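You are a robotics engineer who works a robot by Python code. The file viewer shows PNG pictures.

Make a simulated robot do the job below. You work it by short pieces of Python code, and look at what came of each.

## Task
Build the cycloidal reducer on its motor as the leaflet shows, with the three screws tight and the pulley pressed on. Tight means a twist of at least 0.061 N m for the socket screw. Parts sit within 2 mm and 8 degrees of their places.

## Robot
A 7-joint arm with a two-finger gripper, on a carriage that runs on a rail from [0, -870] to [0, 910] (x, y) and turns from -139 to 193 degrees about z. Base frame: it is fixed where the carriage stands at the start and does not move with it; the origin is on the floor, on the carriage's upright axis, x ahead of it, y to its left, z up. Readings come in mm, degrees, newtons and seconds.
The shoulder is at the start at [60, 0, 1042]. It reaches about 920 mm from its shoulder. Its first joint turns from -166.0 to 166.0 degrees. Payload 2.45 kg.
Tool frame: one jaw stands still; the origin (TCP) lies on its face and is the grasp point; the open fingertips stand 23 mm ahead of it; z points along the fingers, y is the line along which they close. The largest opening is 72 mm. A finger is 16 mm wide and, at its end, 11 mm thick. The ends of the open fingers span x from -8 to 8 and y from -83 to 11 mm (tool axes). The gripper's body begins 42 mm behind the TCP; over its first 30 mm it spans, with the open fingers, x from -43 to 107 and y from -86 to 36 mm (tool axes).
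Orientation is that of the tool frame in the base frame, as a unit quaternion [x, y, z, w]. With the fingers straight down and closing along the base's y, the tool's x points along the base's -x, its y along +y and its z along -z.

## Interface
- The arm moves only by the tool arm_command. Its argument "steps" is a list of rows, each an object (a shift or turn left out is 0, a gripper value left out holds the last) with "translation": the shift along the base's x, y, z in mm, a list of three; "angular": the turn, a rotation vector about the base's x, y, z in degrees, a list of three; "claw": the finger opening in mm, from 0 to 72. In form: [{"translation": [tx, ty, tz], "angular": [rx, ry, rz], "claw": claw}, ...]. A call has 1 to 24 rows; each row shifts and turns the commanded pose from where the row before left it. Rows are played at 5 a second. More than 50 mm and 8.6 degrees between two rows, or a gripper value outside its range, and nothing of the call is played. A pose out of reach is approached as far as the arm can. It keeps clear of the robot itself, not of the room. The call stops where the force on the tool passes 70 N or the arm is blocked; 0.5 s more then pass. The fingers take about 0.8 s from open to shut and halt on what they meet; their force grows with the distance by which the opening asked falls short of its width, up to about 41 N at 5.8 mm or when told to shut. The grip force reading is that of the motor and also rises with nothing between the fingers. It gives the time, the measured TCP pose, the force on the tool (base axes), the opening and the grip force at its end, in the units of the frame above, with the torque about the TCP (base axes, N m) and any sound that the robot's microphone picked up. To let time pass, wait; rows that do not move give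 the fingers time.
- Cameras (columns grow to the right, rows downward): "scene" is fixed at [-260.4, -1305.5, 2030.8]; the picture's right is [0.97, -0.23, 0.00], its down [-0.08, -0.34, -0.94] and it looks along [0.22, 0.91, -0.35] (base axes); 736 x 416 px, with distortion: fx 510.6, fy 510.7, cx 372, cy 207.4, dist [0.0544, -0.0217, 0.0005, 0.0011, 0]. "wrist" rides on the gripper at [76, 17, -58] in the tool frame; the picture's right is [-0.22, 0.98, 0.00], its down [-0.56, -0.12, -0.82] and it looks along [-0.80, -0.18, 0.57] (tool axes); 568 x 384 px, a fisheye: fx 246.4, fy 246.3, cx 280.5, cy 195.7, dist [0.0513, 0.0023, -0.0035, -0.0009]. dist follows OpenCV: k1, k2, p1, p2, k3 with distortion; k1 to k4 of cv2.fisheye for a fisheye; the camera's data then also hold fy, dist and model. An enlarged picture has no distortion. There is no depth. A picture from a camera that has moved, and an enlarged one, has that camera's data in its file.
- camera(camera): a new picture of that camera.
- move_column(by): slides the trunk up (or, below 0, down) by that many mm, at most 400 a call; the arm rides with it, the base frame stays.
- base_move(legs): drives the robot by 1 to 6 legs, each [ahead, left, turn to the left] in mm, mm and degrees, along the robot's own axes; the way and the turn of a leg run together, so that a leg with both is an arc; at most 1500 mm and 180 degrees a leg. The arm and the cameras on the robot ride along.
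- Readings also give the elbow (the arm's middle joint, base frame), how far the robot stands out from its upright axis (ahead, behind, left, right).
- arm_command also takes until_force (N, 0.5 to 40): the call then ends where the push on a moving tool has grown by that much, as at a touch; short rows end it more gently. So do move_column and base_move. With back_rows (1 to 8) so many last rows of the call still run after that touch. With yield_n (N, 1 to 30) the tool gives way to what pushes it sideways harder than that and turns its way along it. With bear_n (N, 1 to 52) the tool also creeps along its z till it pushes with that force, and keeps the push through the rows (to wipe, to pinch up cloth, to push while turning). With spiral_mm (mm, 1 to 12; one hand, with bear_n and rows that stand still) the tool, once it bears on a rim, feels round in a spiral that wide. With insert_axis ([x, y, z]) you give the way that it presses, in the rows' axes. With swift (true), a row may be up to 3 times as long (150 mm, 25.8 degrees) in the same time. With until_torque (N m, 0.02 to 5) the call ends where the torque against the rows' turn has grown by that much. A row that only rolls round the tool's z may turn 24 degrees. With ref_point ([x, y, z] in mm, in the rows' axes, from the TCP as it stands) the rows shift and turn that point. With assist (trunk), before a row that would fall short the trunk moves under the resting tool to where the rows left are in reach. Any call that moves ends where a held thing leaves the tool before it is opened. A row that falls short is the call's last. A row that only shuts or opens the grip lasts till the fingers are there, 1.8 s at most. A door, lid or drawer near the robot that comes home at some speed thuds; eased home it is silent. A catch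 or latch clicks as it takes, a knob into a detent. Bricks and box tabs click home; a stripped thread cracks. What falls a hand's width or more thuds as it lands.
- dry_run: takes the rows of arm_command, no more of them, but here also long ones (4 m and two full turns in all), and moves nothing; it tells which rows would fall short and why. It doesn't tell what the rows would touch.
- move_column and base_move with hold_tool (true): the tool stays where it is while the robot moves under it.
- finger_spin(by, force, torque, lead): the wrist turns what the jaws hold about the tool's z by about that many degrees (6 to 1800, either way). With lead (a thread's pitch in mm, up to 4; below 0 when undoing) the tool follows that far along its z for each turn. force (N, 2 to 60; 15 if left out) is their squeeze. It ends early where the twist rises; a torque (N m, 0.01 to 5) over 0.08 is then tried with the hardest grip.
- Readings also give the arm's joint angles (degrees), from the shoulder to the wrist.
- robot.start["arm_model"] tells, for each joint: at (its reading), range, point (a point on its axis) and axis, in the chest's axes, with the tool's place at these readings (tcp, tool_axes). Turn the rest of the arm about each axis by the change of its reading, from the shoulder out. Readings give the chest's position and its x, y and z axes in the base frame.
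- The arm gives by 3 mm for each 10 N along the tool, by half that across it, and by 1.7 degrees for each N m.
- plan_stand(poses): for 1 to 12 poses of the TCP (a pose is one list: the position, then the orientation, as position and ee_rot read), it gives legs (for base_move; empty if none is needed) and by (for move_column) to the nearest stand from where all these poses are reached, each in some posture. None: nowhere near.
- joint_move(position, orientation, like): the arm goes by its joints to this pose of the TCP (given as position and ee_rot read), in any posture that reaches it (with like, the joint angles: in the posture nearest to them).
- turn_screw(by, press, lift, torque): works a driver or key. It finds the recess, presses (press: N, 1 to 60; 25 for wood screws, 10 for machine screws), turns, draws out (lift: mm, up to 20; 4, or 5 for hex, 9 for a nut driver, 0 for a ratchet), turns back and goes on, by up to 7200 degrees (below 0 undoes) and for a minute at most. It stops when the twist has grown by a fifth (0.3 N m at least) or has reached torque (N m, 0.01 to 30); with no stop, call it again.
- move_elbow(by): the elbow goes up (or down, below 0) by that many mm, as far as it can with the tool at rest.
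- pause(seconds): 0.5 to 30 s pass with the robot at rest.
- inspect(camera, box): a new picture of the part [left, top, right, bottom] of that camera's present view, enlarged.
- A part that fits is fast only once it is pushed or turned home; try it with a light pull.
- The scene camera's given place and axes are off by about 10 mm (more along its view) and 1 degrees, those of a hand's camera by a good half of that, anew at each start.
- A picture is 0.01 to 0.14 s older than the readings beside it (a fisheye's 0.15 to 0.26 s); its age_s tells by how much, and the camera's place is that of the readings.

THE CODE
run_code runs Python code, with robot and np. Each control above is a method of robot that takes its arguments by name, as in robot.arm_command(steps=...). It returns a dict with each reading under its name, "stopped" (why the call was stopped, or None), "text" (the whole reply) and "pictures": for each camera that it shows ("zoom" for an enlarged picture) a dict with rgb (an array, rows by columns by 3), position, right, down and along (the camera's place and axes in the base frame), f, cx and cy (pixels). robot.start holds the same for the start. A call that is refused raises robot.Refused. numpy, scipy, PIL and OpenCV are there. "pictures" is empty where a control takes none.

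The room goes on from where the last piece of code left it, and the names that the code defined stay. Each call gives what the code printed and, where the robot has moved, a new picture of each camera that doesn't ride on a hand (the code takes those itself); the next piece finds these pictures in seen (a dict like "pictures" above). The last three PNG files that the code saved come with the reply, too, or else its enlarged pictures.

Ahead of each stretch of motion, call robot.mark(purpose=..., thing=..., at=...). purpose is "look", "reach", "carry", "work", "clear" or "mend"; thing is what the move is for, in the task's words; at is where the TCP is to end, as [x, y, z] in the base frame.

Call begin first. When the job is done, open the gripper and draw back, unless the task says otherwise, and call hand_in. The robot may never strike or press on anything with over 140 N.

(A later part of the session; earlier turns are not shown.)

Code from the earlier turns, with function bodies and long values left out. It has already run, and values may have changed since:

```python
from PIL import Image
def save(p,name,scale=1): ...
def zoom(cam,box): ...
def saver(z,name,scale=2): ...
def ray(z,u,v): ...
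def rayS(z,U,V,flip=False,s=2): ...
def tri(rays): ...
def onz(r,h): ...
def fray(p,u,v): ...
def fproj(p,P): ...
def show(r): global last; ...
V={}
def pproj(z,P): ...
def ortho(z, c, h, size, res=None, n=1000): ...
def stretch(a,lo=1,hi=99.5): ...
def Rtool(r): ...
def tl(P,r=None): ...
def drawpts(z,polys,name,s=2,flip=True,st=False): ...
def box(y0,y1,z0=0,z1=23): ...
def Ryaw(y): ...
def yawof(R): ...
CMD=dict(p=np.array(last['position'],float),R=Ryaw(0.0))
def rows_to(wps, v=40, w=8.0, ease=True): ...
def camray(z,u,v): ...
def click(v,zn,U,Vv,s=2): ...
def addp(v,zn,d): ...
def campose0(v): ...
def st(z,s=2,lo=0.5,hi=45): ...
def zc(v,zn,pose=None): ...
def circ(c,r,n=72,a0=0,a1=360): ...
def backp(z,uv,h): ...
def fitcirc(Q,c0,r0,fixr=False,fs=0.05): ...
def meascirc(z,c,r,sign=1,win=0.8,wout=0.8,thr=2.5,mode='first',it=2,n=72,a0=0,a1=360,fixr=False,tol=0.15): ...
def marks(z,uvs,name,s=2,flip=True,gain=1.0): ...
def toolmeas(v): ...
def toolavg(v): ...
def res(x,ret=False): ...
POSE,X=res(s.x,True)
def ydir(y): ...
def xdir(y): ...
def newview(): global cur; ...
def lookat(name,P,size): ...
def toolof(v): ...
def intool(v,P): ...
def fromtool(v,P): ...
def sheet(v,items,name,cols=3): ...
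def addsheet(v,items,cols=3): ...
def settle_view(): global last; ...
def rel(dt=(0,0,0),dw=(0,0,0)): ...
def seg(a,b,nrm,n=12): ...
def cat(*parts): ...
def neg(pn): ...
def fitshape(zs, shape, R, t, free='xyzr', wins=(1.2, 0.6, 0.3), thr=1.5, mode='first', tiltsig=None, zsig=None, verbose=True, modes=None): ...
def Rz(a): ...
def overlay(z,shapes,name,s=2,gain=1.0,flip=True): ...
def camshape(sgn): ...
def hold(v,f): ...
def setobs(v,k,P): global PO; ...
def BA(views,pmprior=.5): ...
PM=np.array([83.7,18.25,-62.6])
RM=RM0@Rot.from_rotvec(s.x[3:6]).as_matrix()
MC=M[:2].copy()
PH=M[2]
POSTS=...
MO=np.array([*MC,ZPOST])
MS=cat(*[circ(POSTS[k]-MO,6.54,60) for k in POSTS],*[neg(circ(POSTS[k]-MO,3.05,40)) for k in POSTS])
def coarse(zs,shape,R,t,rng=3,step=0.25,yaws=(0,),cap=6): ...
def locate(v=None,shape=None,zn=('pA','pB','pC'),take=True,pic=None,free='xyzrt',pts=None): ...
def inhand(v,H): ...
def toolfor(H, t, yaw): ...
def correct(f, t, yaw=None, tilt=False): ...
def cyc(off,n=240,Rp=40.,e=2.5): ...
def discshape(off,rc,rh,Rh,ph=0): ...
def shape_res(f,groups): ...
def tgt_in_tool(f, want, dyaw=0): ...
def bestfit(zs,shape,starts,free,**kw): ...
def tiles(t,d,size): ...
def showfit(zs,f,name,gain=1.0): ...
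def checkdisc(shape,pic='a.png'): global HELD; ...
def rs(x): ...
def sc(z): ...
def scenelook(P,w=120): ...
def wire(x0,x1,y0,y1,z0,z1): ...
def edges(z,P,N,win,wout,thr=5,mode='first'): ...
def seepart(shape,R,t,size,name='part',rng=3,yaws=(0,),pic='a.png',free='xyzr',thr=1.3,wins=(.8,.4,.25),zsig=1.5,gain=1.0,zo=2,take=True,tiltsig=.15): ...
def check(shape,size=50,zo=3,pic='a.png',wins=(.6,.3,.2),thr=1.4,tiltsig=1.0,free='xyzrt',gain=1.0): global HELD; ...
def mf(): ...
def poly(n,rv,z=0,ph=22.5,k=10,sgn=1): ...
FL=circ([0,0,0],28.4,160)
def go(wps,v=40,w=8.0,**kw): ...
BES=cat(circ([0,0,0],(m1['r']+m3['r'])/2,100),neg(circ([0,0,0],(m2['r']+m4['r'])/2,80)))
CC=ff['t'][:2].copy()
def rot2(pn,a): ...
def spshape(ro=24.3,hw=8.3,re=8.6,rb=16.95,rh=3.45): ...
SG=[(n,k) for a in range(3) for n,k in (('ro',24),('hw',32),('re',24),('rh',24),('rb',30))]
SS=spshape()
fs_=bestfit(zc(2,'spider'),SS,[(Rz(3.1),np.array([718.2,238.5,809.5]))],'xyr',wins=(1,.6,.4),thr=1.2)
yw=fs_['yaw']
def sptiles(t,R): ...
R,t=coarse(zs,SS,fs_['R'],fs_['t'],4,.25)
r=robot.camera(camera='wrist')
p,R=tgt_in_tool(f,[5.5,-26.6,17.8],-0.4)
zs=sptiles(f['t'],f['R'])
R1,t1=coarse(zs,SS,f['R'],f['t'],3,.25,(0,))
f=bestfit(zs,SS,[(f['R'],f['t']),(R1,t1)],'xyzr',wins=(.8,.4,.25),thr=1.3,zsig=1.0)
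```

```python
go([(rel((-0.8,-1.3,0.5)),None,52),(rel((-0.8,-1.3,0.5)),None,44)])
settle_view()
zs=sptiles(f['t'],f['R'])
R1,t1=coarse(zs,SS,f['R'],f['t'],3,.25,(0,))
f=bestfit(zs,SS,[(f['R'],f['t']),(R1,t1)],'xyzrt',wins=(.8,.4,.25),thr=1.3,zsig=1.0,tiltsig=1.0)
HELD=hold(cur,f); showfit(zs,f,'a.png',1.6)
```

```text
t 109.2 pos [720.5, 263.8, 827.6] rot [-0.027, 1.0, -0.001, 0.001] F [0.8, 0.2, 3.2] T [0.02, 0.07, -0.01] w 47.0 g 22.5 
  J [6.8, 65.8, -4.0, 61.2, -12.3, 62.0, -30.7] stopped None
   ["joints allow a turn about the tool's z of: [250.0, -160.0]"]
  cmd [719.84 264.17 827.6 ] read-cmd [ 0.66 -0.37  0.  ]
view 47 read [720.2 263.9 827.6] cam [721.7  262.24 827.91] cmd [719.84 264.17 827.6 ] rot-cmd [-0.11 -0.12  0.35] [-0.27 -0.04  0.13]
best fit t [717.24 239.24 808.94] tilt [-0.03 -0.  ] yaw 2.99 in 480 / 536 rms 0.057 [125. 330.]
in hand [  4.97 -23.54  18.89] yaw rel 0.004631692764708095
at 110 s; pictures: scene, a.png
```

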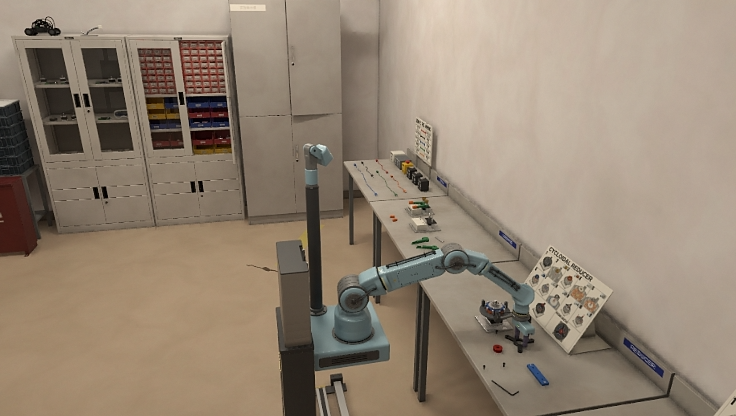

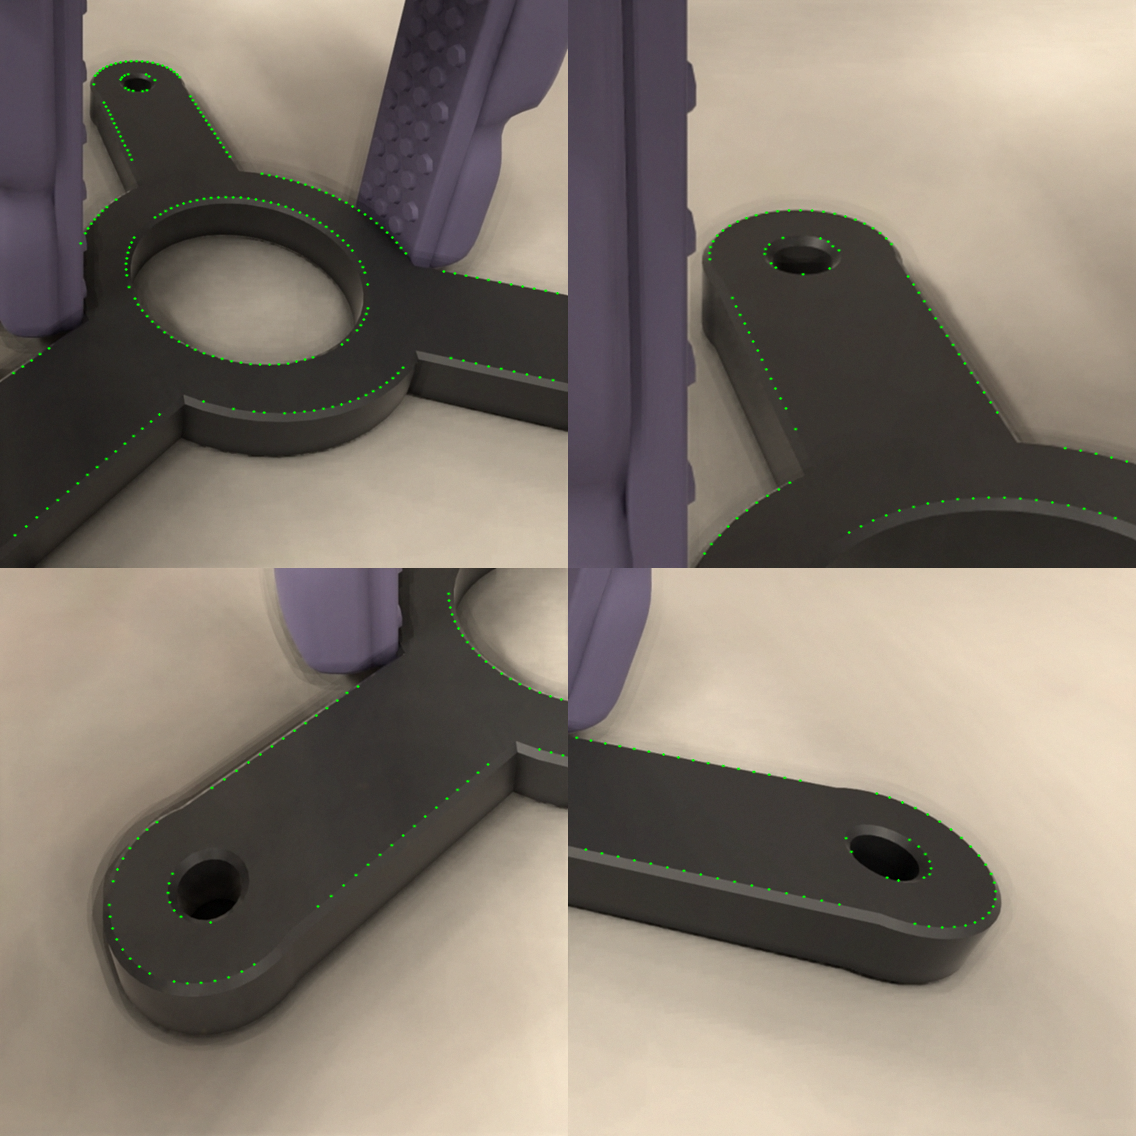

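```python
SPY=PH+10
pt,yw=toolfor(HELD,[MC[0],MC[1],903.0],SPY); print(pt,yw)
off=np.array([-1.5,-0.5,-0.8])
robot.mark(purpose='carry',thing='three-armed bracket',at=[float(x) for x in pt])
p0=CMD['p'].copy()
go([(p0+[0,0,12],None,None,12),(p0+[0,0,75],None,None,35),(p0+[-8,28,122],CMD['R'],None,35),(pt+off+[8,-30,34],yw-0.3,None,36),(pt+off+[0,0,30],yw-0.3,None,16)])
settle_view()
locate(pic='b.png')
R,t=inhand(cur,HELD); zs=sptiles(t,R)
f=bestfit(zs,SS,[(R,t)],'xyzrt',wins=(.6,.3,.2),thr=1.3,zsig=.5,tiltsig=1.0); HELD=hold(cur,f); showfit(zs,f,'a.png',1.6)
Image.fromarray(V[cur]['raw']['rgb']).resize((1136,768),Image.LANCZOS).save('c.png')
```

```text
[678.9  415.58 921.89] 10.213630654971082
t 112.2 pos [679.4, 415.5, 951.5] rot [-0.087, 0.996, -0.001, -0.001] F [-0.2, -0.4, 0.1] T [-0.01, 0.01, 0.01] w 47.0 g 22.7 
  J [-6.6, 48.9, -3.3, 74.9, -15.2, 66.1, -24.9] stopped None
   ["joints allow a turn about the tool's z of: [290.0, -170.0]"]
  cmd [677.4  415.08 951.09] read-cmd [2.   0.42 0.41]
view 48 read [679.4 415.6 951.7] cam [681.04 414.88 951.18] cmd [677.4  415.08 951.09] rot-cmd [-0.12  0.1   0.07] [-0.2   0.1  -0.02]
motor seen at [ 0.52 -1.16  0.06] [-0.15  0.17 -0.13] in [1, 88, 89] rms 0.048
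  tool at [679.47 416.26 951.44] cmd-true [-2.07 -1.18 -0.35] yaw 10.07 tilt [-0.02 -0.07 -0.  ]
best fit t [678.67 392.19 932.63] tilt [ 0.23 -0.02] yaw 10.13 in 368 / 430 rms 0.057 [252.]
in hand [  5.02 -23.54  18.82] yaw rel 0.05868223457489563
at 113 s; pictures: scene, b.png, a.png, c.png
```

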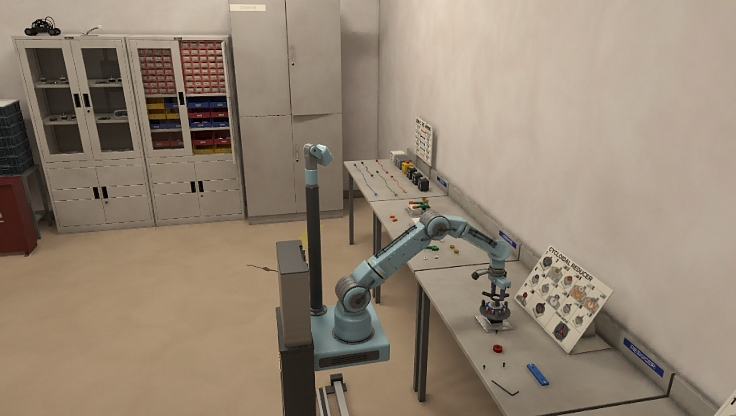

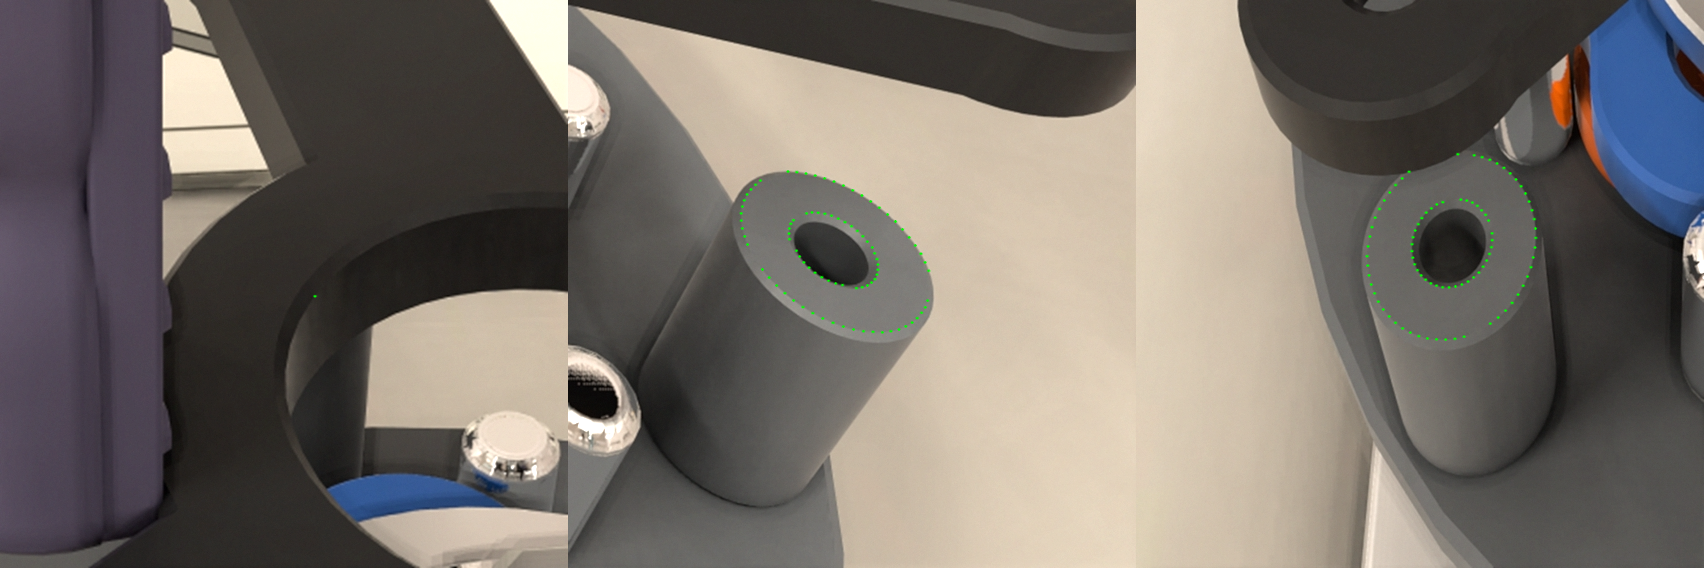

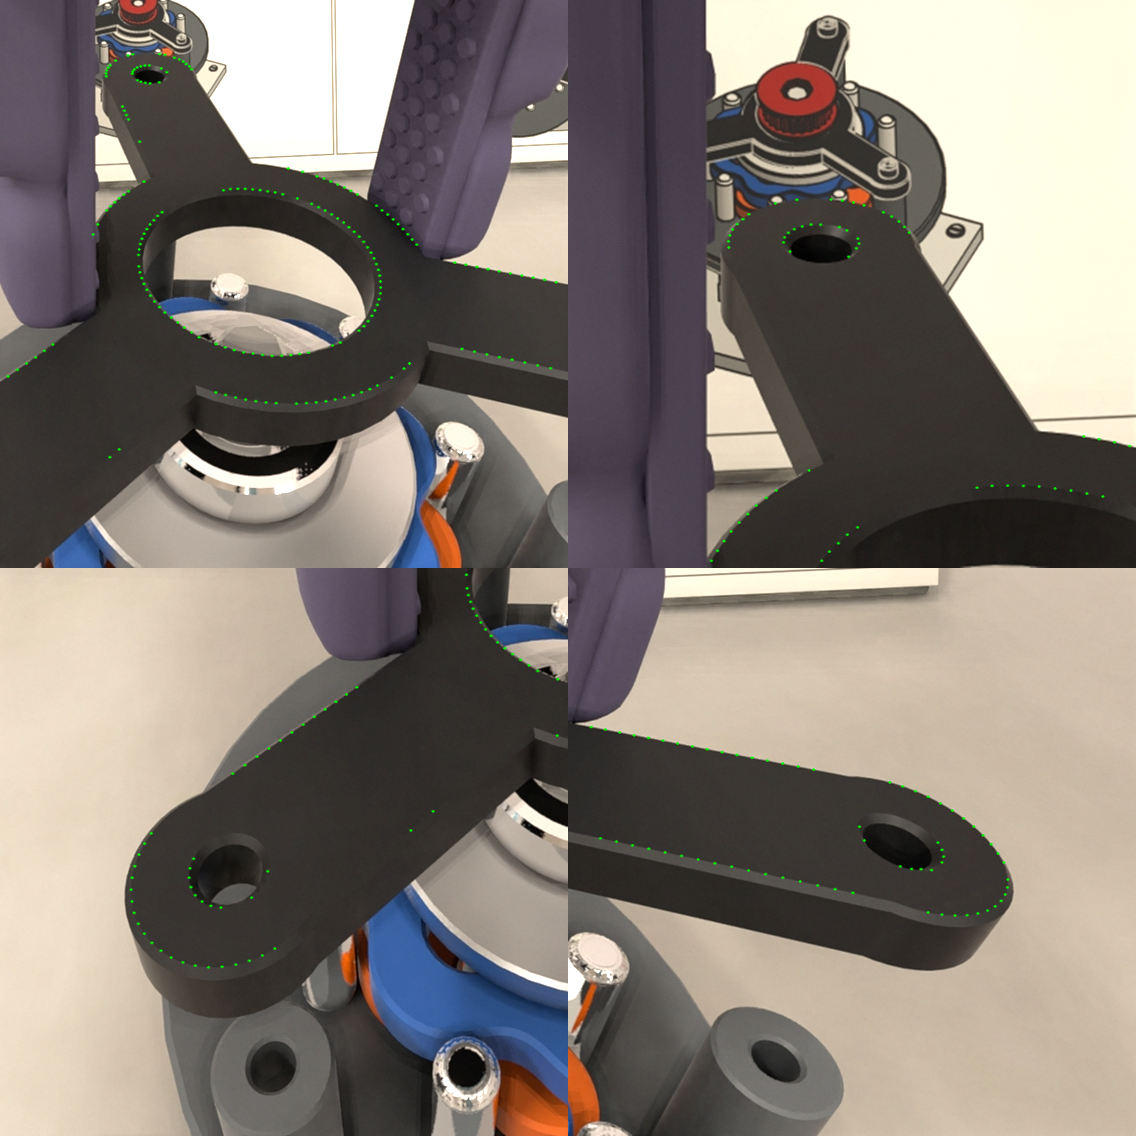

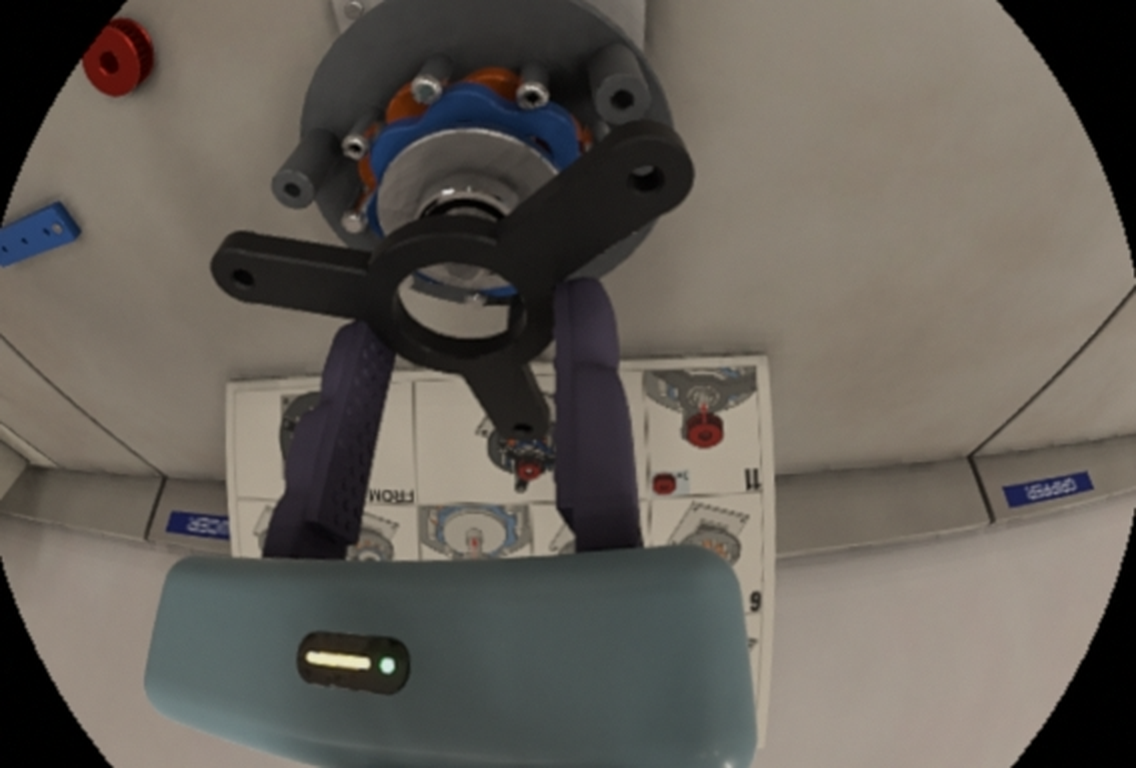

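```python
print(np.unique(np.round(np.hypot(BES[0][:,0],BES[0][:,1]),2)),np.unique(BES[0][:,2]))
print(np.unique(np.round(np.hypot(FL[0][:,0],FL[0][:,1]),2)),np.unique(FL[0][:,2]))
z=lookat('be',[MC[0]-8,MC[1],900],45)
fb=bestfit(z,BES,[(np.eye(3),np.array([678.07,391.68,902.2])),(np.eye(3),np.array([678.3,391.4,902.2]))],'xy',wins=(.6,.4,.25),thr=4)
marks(z,fb['uv'],'a.png')
z2=lookat('fl',[MC[0]-8,MC[1],893],75)
ff=bestfit(z2,FL,[(np.eye(3),np.array([CC[0],CC[1],893.1]))],'xy',wins=(.6,.4,.25),thr=1.5)
marks(z2,ff['uv'],'b.png')
```

```text
[10.07 13.39] [0.]
[28.4] [0.]
best fit t [677.92 391.03 902.2 ] tilt [0. 0.] yaw 0.00 in 48 / 55 rms 0.013 [47. 47.]
best fit t [678.18 391.23 893.1 ] tilt [0. 0.] yaw 0.00 in 74 / 95 rms 0.045 [62.]
at 113 s; pictures: a.png, b.png
```

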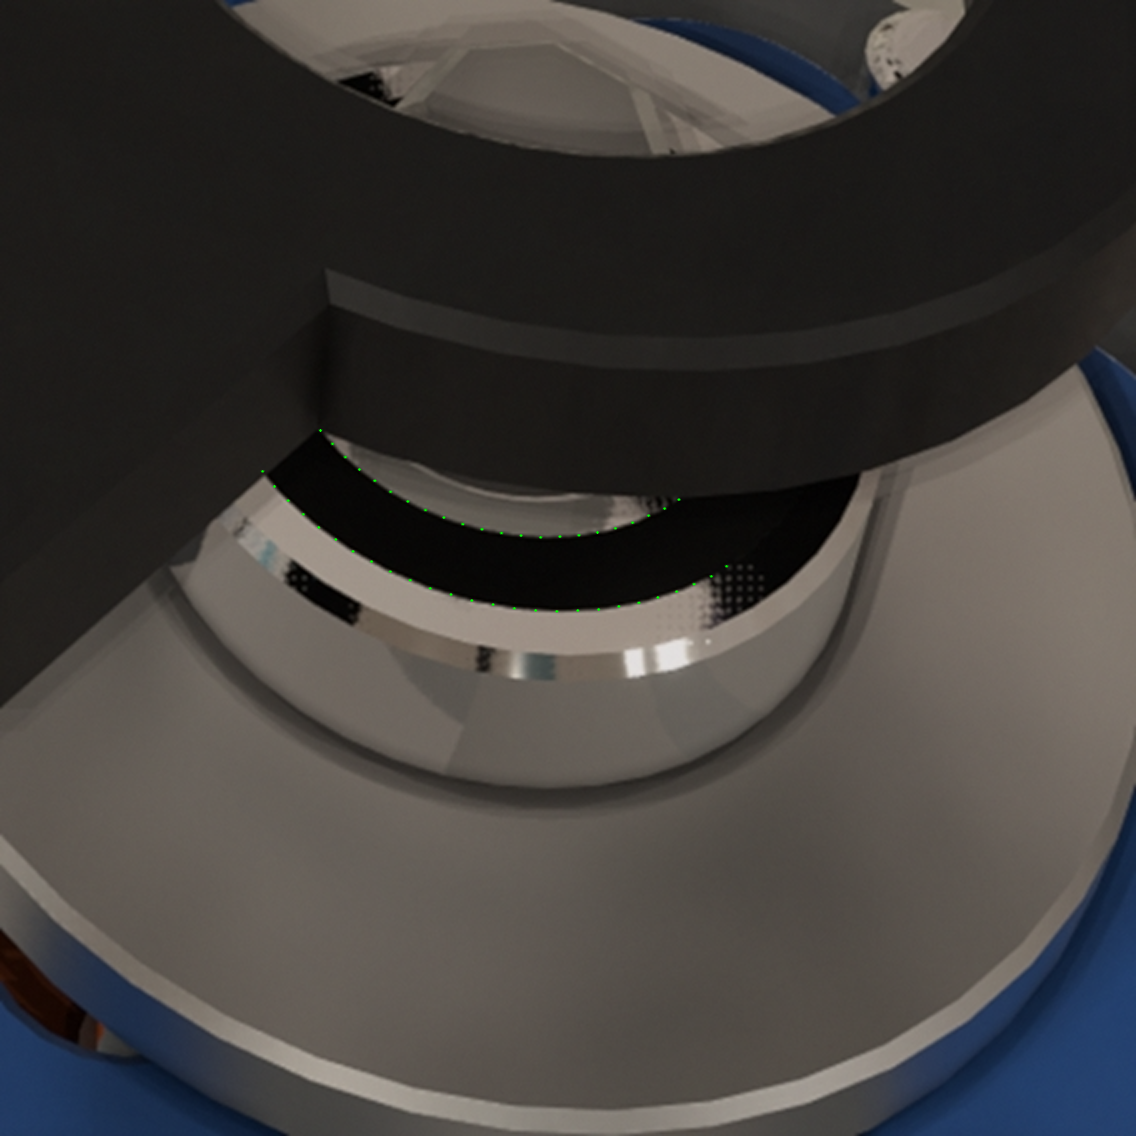

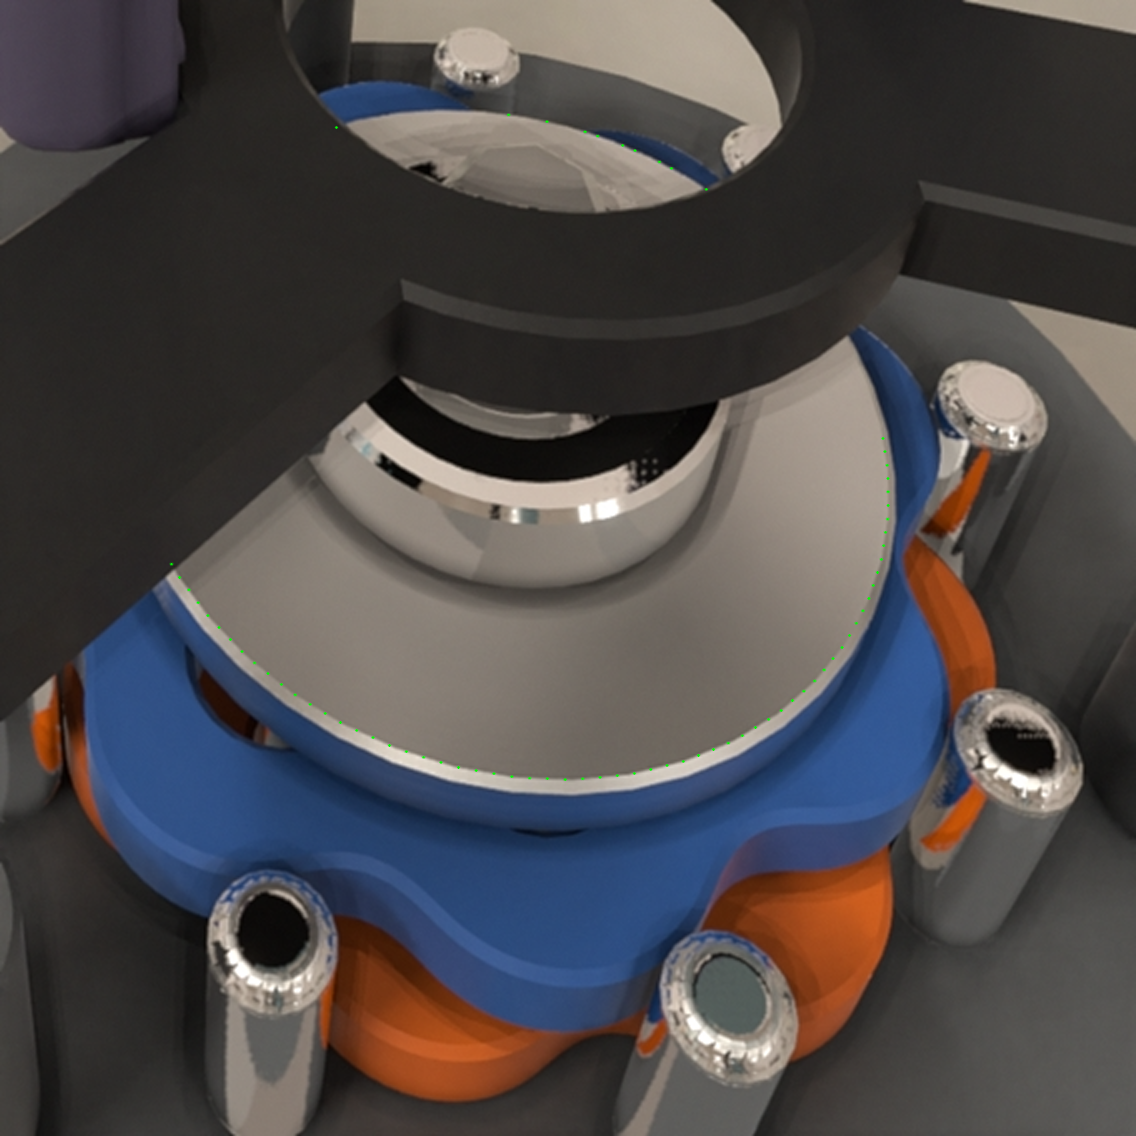

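```python
BO=cyc(5.05)
fbl=bestfit(z2,BO,[(Rz(23.5),np.array([MC[0]+.28,MC[1]+2.15,887.0]))],'xyr',wins=(.6,.4,.25),thr=1.5)
def placed(shape,R,t): return (shape[0]@R.T+t-MO,shape[1]@R.T)
def keep(shape,m): return (shape[0][m],shape[1][m])
a=placed(BO,fbl['R'],fbl['t']); a=keep(a,a[0][:,0]+MO[0]-MC[0]<-8)
b=placed(FL,ff['R'],ff['t']); b=keep(b,b[0][:,0]+MO[0]-MC[0]<-3)
REF=cat(a,b,MS)
SPT=np.array([678.05,391.3,903.0])
p,R=correct(f,SPT+[0,0,9.8],SPY)
print(p-CMD['p'])
go([(np.r_[p[:2],p[2]+10],R,None,10),(p,R,None,5)],until_force=4)
settle_view()
def locref(pic='b.png',shape=None):
    lookat('r1',[MC[0]-30,MC[1]-15,889],45); lookat('r2',[MC[0]-30,MC[1]+15,889],45); lookat('pB',POSTS['pB'],40)
    locate(shape=shape or REF,zn=('r1','r2','pB'),take=False,pic=pic)
locref()
def checksp(pic='a.png'):
    global HELD
    R,t=inhand(cur,HELD); zs=sptiles(t,R)
    f=bestfit(zs,SS,[(R,t)],'xyzrt',wins=(.6,.3,.2),thr=1.3,zsig=.5,tiltsig=1.0); HELD=hold(cur,f); showfit(zs,f,pic,1.6); return f
f=checksp()
```

```text
best fit t [678.63 393.65 887.  ] tilt [0. 0.] yaw 22.71 in 50 / 82 rms 0.060 [34.]
[ -0.66  -0.89 -19.83]
t 114.0 pos [678.5, 412.8, 930.1] rot [-0.087, 0.996, -0.001, -0.001] F [-1.0, -0.2, -0.5] T [-0.02, 0.01, 0.03] w 47.0 g 22.4 
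  J [-6.3, 50.2, -3.1, 76.0, -14.3, 63.2, -24.2] stopped None
   ["joints allow a turn about the tool's z of: [290.0, -170.0]"]
  cmd [676.74 414.19 931.26] read-cmd [ 1.76 -1.39 -1.16]
view 49 read [678.6 412.8 930.3] cam [678.53 412.74 931.87] cmd [676.74 414.19 931.26] rot-cmd [-0.12  0.1  -0.02] [-0.19  0.11 -0.15]
motor seen at [-0.1  -1.55 -0.65] [-0.04  0.02 -0.09] in [59, 44, 48] rms 0.043
  tool at [678.62 414.3  931.75] cmd-true [-1.87 -0.11 -0.49] yaw 10.01 tilt [-0.12  0.08  0.  ]
best fit t [677.76 390.22 912.94] tilt [0.07 0.11] yaw 10.03 in 357 / 434 rms 0.055 [250.]
in hand [  4.99 -23.53  18.86] yaw rel 0.02283067212046319
at 114 s; pictures: scene, b.png, a.png
```

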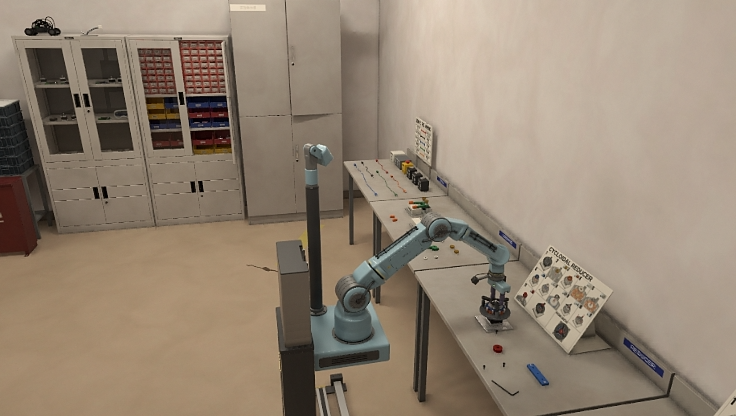

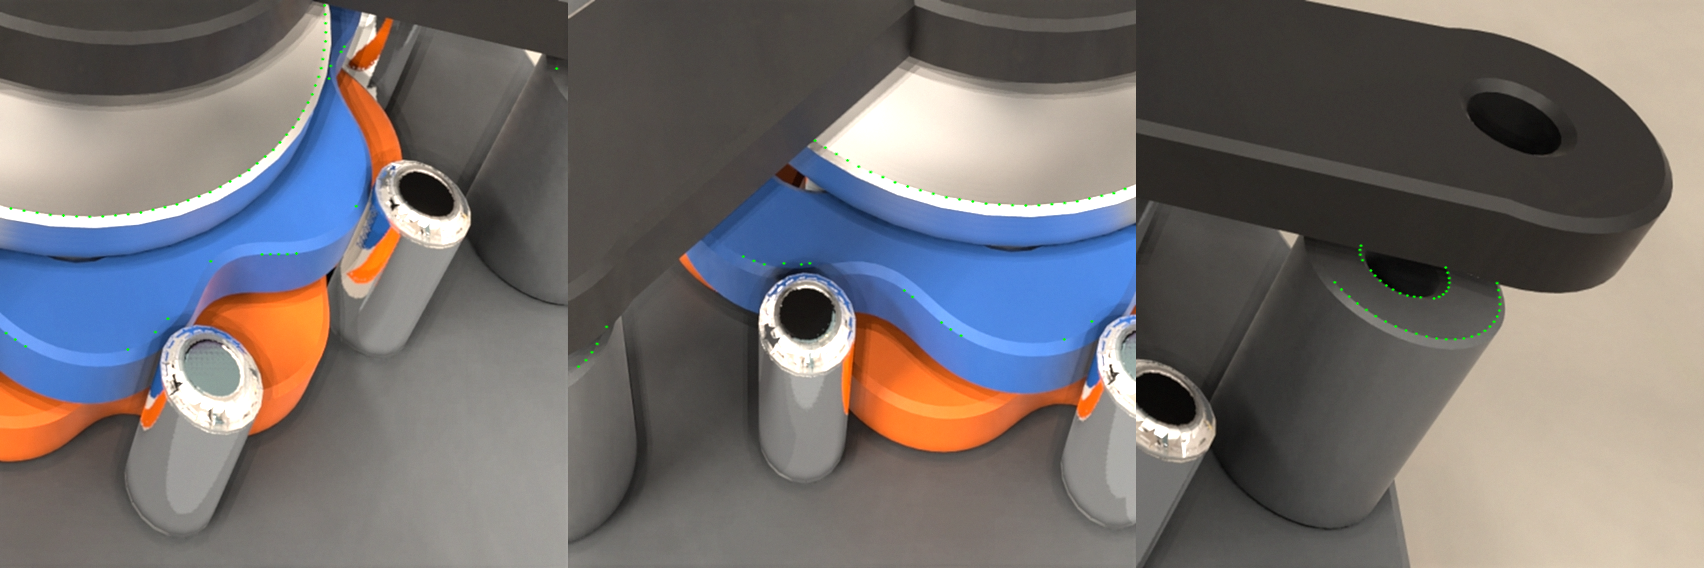

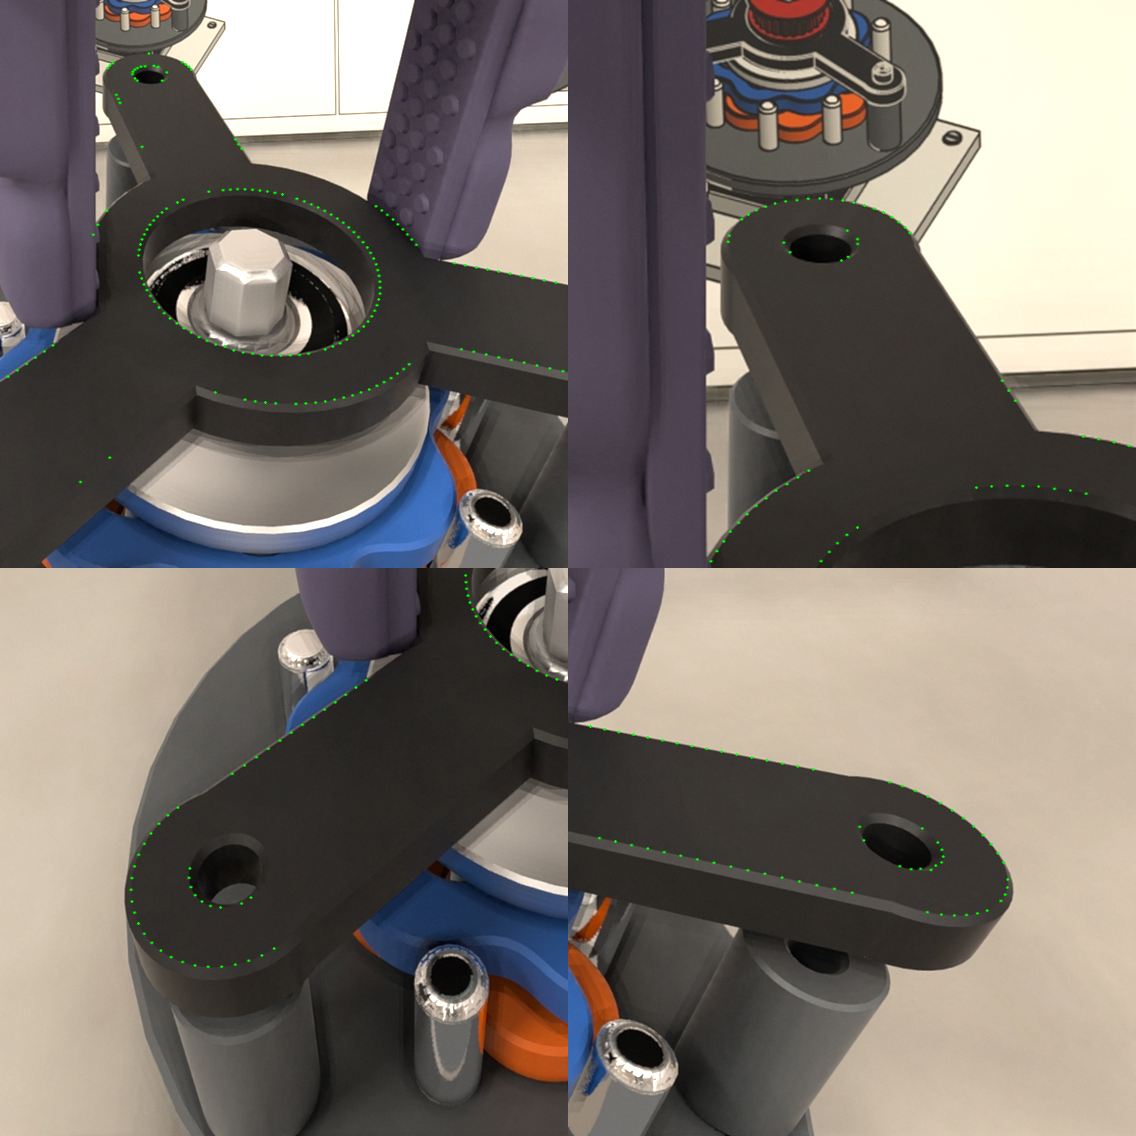

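```python
z=lookat('be',[MC[0]+3,MC[1],903],40)
fb=bestfit(z,BES,[(np.eye(3),np.array([677.92,391.03,902.2]))],'xy',wins=(.6,.4,.25),thr=4)
marks(z,fb['uv'],'c.png')
p,R=correct(f,SPT,SPY)
d=p-CMD['p']; print(d)
p[:2]=CMD['p'][:2]+0.8*d[:2]
go([(np.r_[p[:2],CMD['p'][2]-1.2],R,None,2),(p+[0,0,-1.5],R,None,1.6)],until_force=5)
settle_view(); locref(); f=checksp()
```

```text
best fit t [677.91 391.06 902.2 ] tilt [0. 0.] yaw 0.00 in 61 / 67 rms 0.041 [51.]
[ 0.21  1.08 -9.94]
t 116.4 pos [678.1, 414.5, 921.1] rot [-0.091, 0.996, -0.002, 0.001] F [0.5, 0.2, 4.9] T [0.04, 0.02, 0.05] w 47.0 g 22.3 
  J [-6.4, 50.9, -2.9, 76.4, -14.0, 61.8, -24.0] stopped None
   ["joints allow a turn about the tool's z of: [290.0, -170.0]"]
  cmd [676.91 415.06 919.82] read-cmd [ 1.19 -0.56  1.28]
view 50 read [677.9 414.5 921.1] cam [678.12 414.64 923.28] cmd [676.91 415.06 919.82] rot-cmd [-0.22 -0.13  0.25] [-0.25 -0.05  0.17]
motor seen at [-0.29 -1.95  0.84] [-0.02 -5.08 -0.02] in [44, 37, 3] rms 0.052
  tool at [680.63 416.51 921.24] cmd-true [-3.72 -1.45 -1.43] yaw 10.46 tilt [-0.21  4.99 -0.03]
best fit t [678.33 392.4  902.57] tilt [0.87 4.87] yaw 10.49 in 355 / 416 rms 0.057 [246.]
in hand [  5.01 -23.52  18.89] yaw rel 0.03044706085517035
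at 117 s; pictures: scene, c.png, b.png, a.png
```

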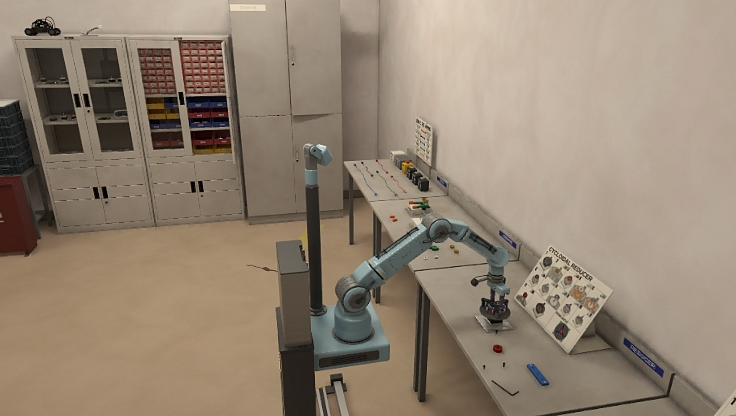

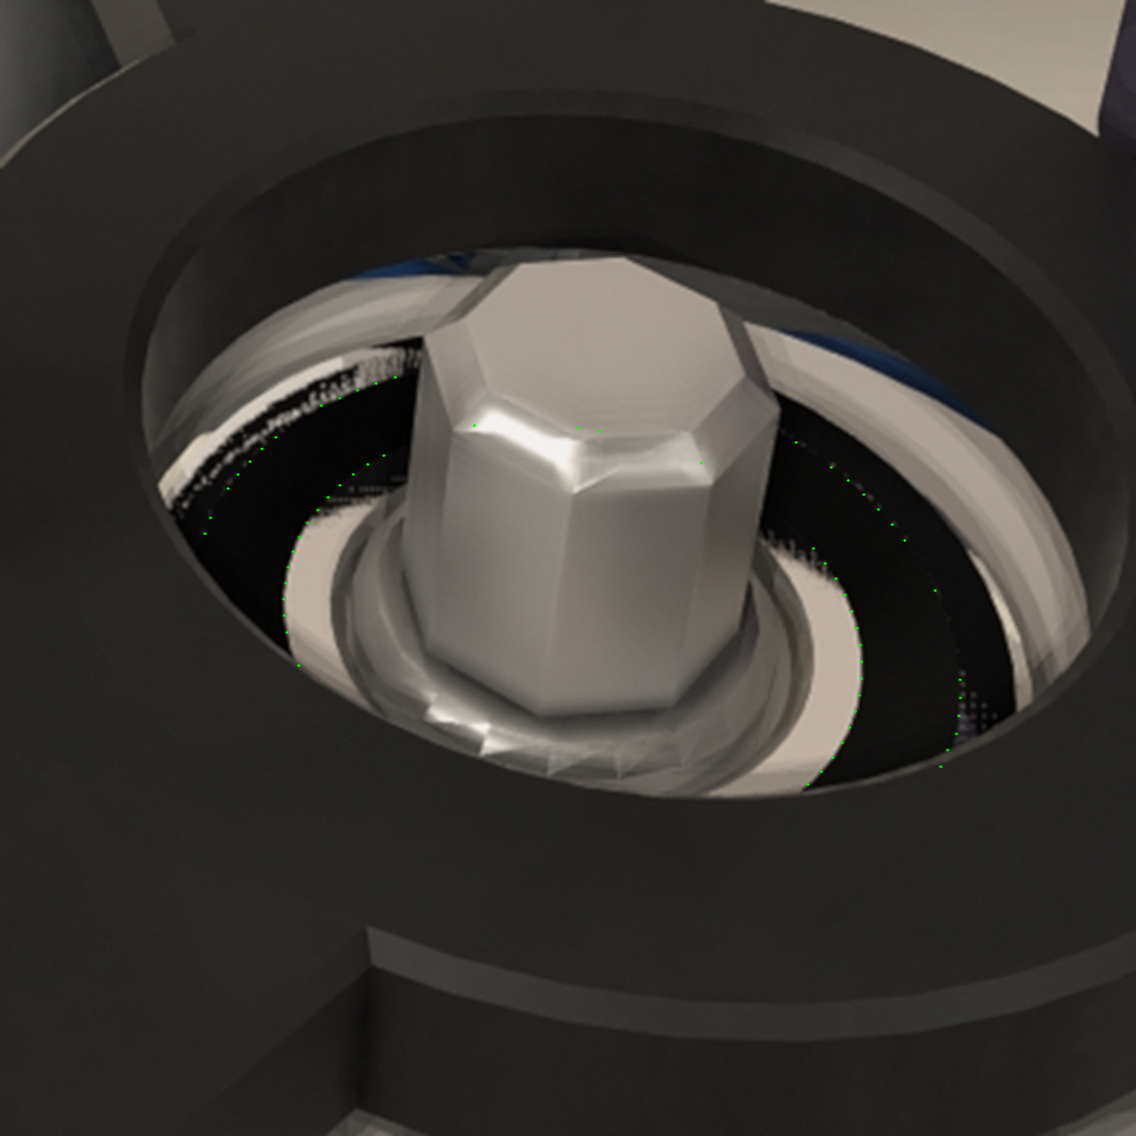

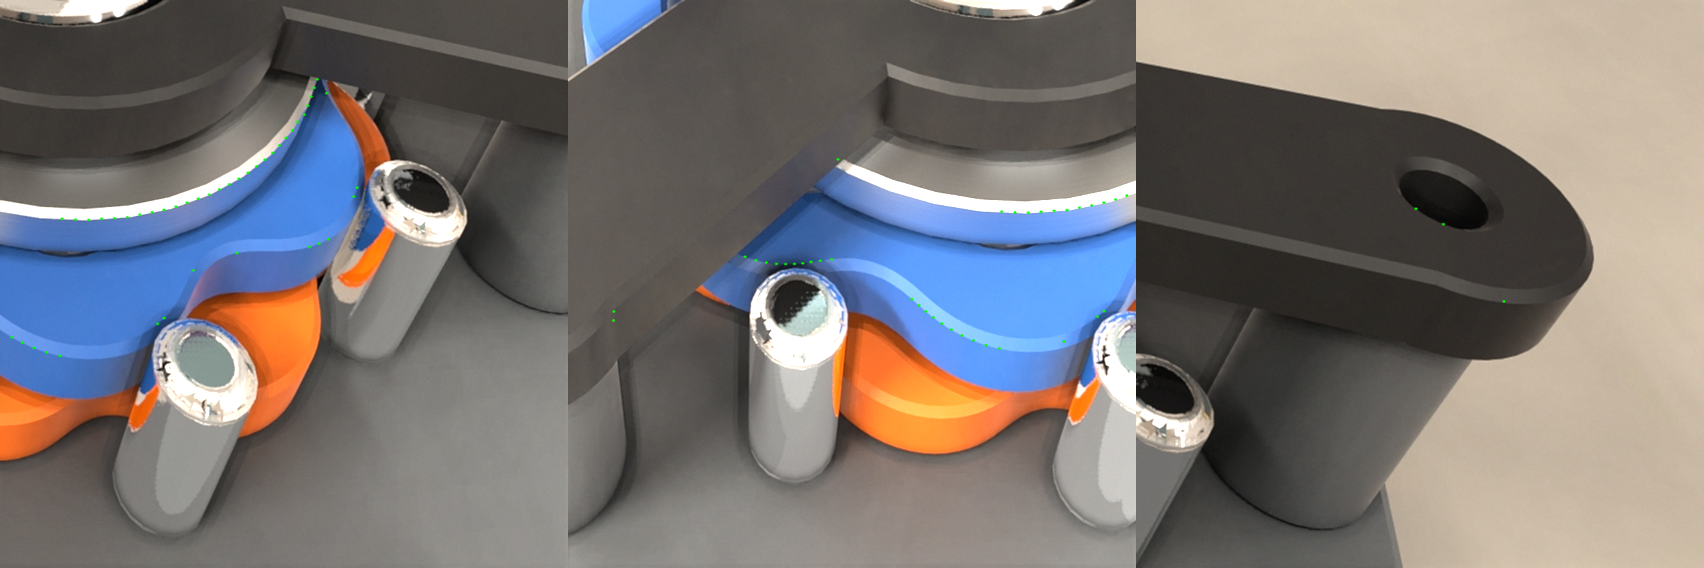

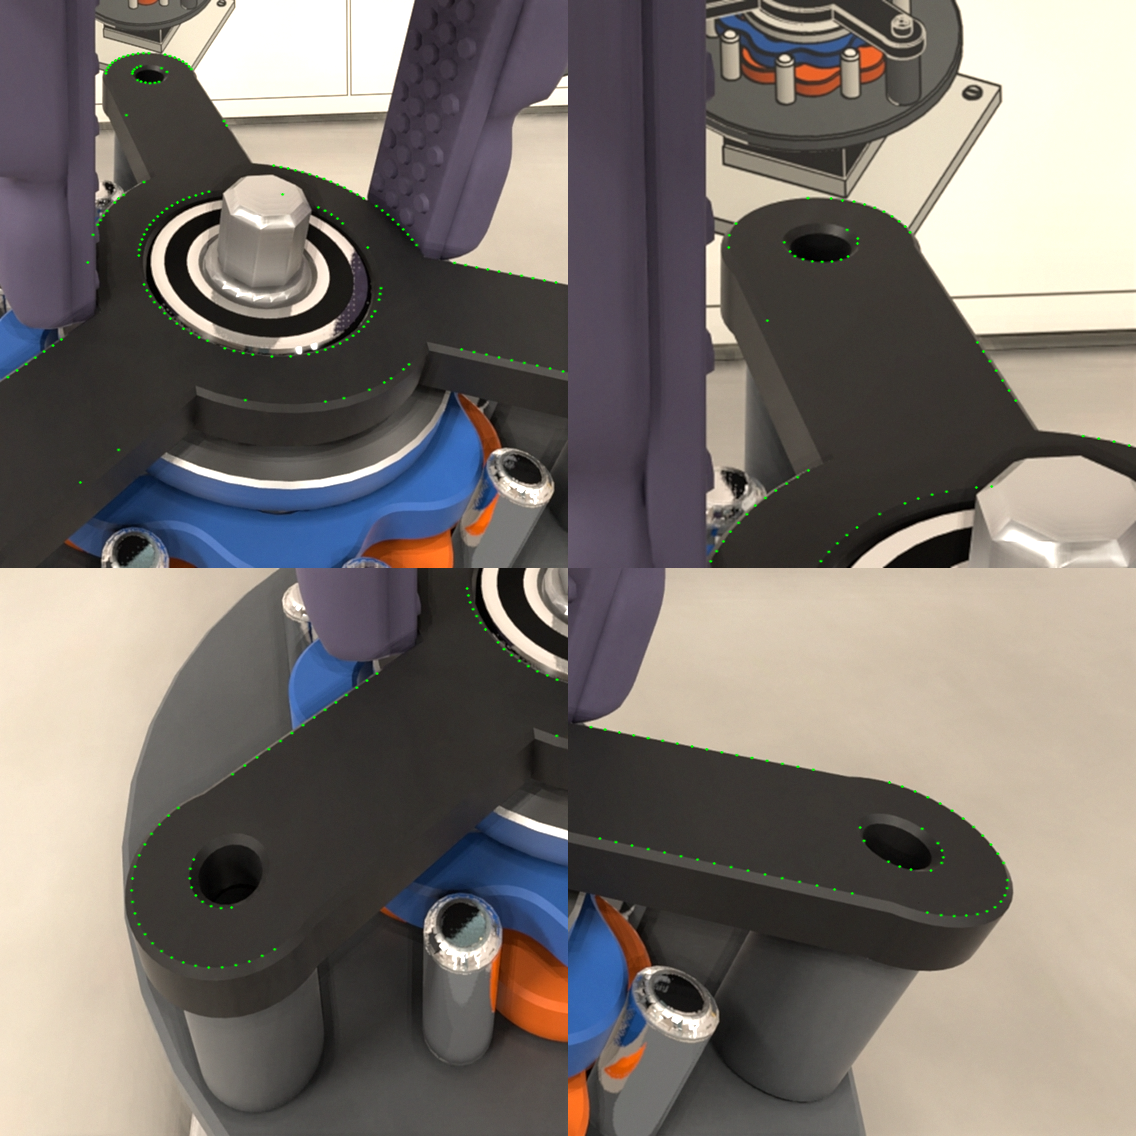

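```python
R_,p_=toolavg(cur); POSE[cur]=(R_@RM,p_+R_@PM)
print(MO, np.unique(np.round(MS[0][:,2],2)), len(MS[0]))
PINS=[np.r_[MC+40*np.array([np.cos(np.radians(PH+40*k+a0)),np.sin(np.radians(PH+40*k+a0))]),889.8] for a0 in (0,) for k in range(9)]
for v,n in [(49,'r1'),(49,'r2'),(48,'fl')]:
    z=zc(v,n)
    for a in range(0,360,10):
        P=np.r_[MC+40*np.array([np.cos(np.radians(PH+a)),np.sin(np.radians(PH+a))]),889.8]
        uv=pproj(z,P[None])[0]
        if 30<uv[0]<z['rgb'].shape[1]-30 and 30<uv[1]<z['rgb'].shape[0]-30: print(v,n,a,np.round(uv))
```

```text
[678.18 391.54 895.01] [0.] 300
49 r1 170 [526. 191.]
49 r1 180 [437. 188.]
49 r1 190 [353. 200.]
49 r1 200 [279. 228.]
49 r1 210 [217. 269.]
49 r1 220 [171. 320.]
49 r1 230 [141. 376.]
49 r1 240 [127. 436.]
49 r1 250 [127. 496.]
49 r2 110 [532. 473.]
49 r2 120 [503. 413.]
49 r2 130 [459. 354.]
49 r2 140 [400. 301.]
49 r2 150 [328. 255.]
49 r2 160 [246. 221.]
49 r2 170 [158. 201.]
49 r2 180 [ 69. 198.]
48 fl 20 [436. 532.]
48 fl 30 [468. 520.]
48 fl 40 [498. 502.]
48 fl 50 [525. 480.]
48 fl 130 [519. 175.]
48 fl 140 [480. 136.]
48 fl 150 [431. 103.]
48 fl 160 [376.  79.]
48 fl 170 [317.  65.]
48 fl 180 [258.  62.]
48 fl 190 [201.  71.]
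48 fl 200 [151.  91.]
48 fl 210 [109. 121.]
48 fl 220 [ 77. 157.]
48 fl 230 [ 56. 199.]
48 fl 240 [ 45. 243.]
48 fl 250 [ 45. 288.]
48 fl 260 [ 53. 331.]
48 fl 270 [ 69. 371.]
48 fl 280 [ 91. 408.]
48 fl 290 [118. 441.]
48 fl 300 [148. 470.]
48 fl 310 [182. 494.]
48 fl 320 [217. 513.]
48 fl 330 [254. 528.]
at 117 s; pictures: none, as the robot has not moved
```

```python
PINS={a:np.r_[MC+40*np.array([np.cos(np.radians(PH+a)),np.sin(np.radians(PH+a))]),889.8] for a in range(30,360,40)}
for v,n,aa in [(49,'r1',(190,230)),(49,'r2',(150,)),(48,'fl',(150,190,230,270)),(48,'arm1',(150,)),(48,'arm2',(270,))]:
    z=zc(v,n)
    for a in aa:
        m=meascirc(z,PINS[a],2.2,1,0.6,0.6,4,n=36)
        if m: print(v,n,a,m['c']-PINS[a],round(m['r'],2),m['frac'],round(m['rms'],3))
for k in (150,190,230): lookat(f'pin{k}',PINS[k],24)
for k in (150,190,230):
    m=meascirc(zc(cur,f'pin{k}'),PINS[k],2.2,1,0.9,0.9,4,n=36)
    if m: print(k,m['c']-PINS[k],round(m['r'],2),m['frac'],round(m['rms'],3))
Image.fromarray(np.hstack([zc(cur,f'pin{k}')['rgb'][::-1,::-1] for k in (150,190,230)])).save('a.png')
```

```text
49 r1 190 [-0.13  0.08  0.  ] 2.02 0.75 0.029
49 r1 230 [-0.36  0.25  0.  ] 2.25 0.8333333333333334 0.04
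49 r2 150 [-0.07  0.09  0.  ] 2.1 0.8611111111111112 0.058
48 fl 150 [-0.12  0.05  0.  ] 2.05 0.7777777777777778 0.046
48 fl 190 [-0.15  0.06  0.  ] 1.96 0.9166666666666666 0.042
48 fl 230 [-0.45  0.29  0.  ] 2.04 0.8055555555555556 0.061
48 fl 270 [0.24 0.22 0.  ] 2.51 0.5833333333333334 0.068
48 arm1 150 [-0.12  0.05  0.  ] 2.05 0.8055555555555556 0.048
48 arm2 270 [0.2  0.01 0.  ] 2.48 0.6388888888888888 0.053
150 [ 0.62 -0.37  0.  ] 1.31 0.4166666666666667 0.057
190 [-0.35 -0.93  0.  ] 2.02 0.8888888888888888 0.042
230 [-0.38 -1.07  0.  ] 2.1 0.75 0.055
at 117 s; pictures: a.png
```

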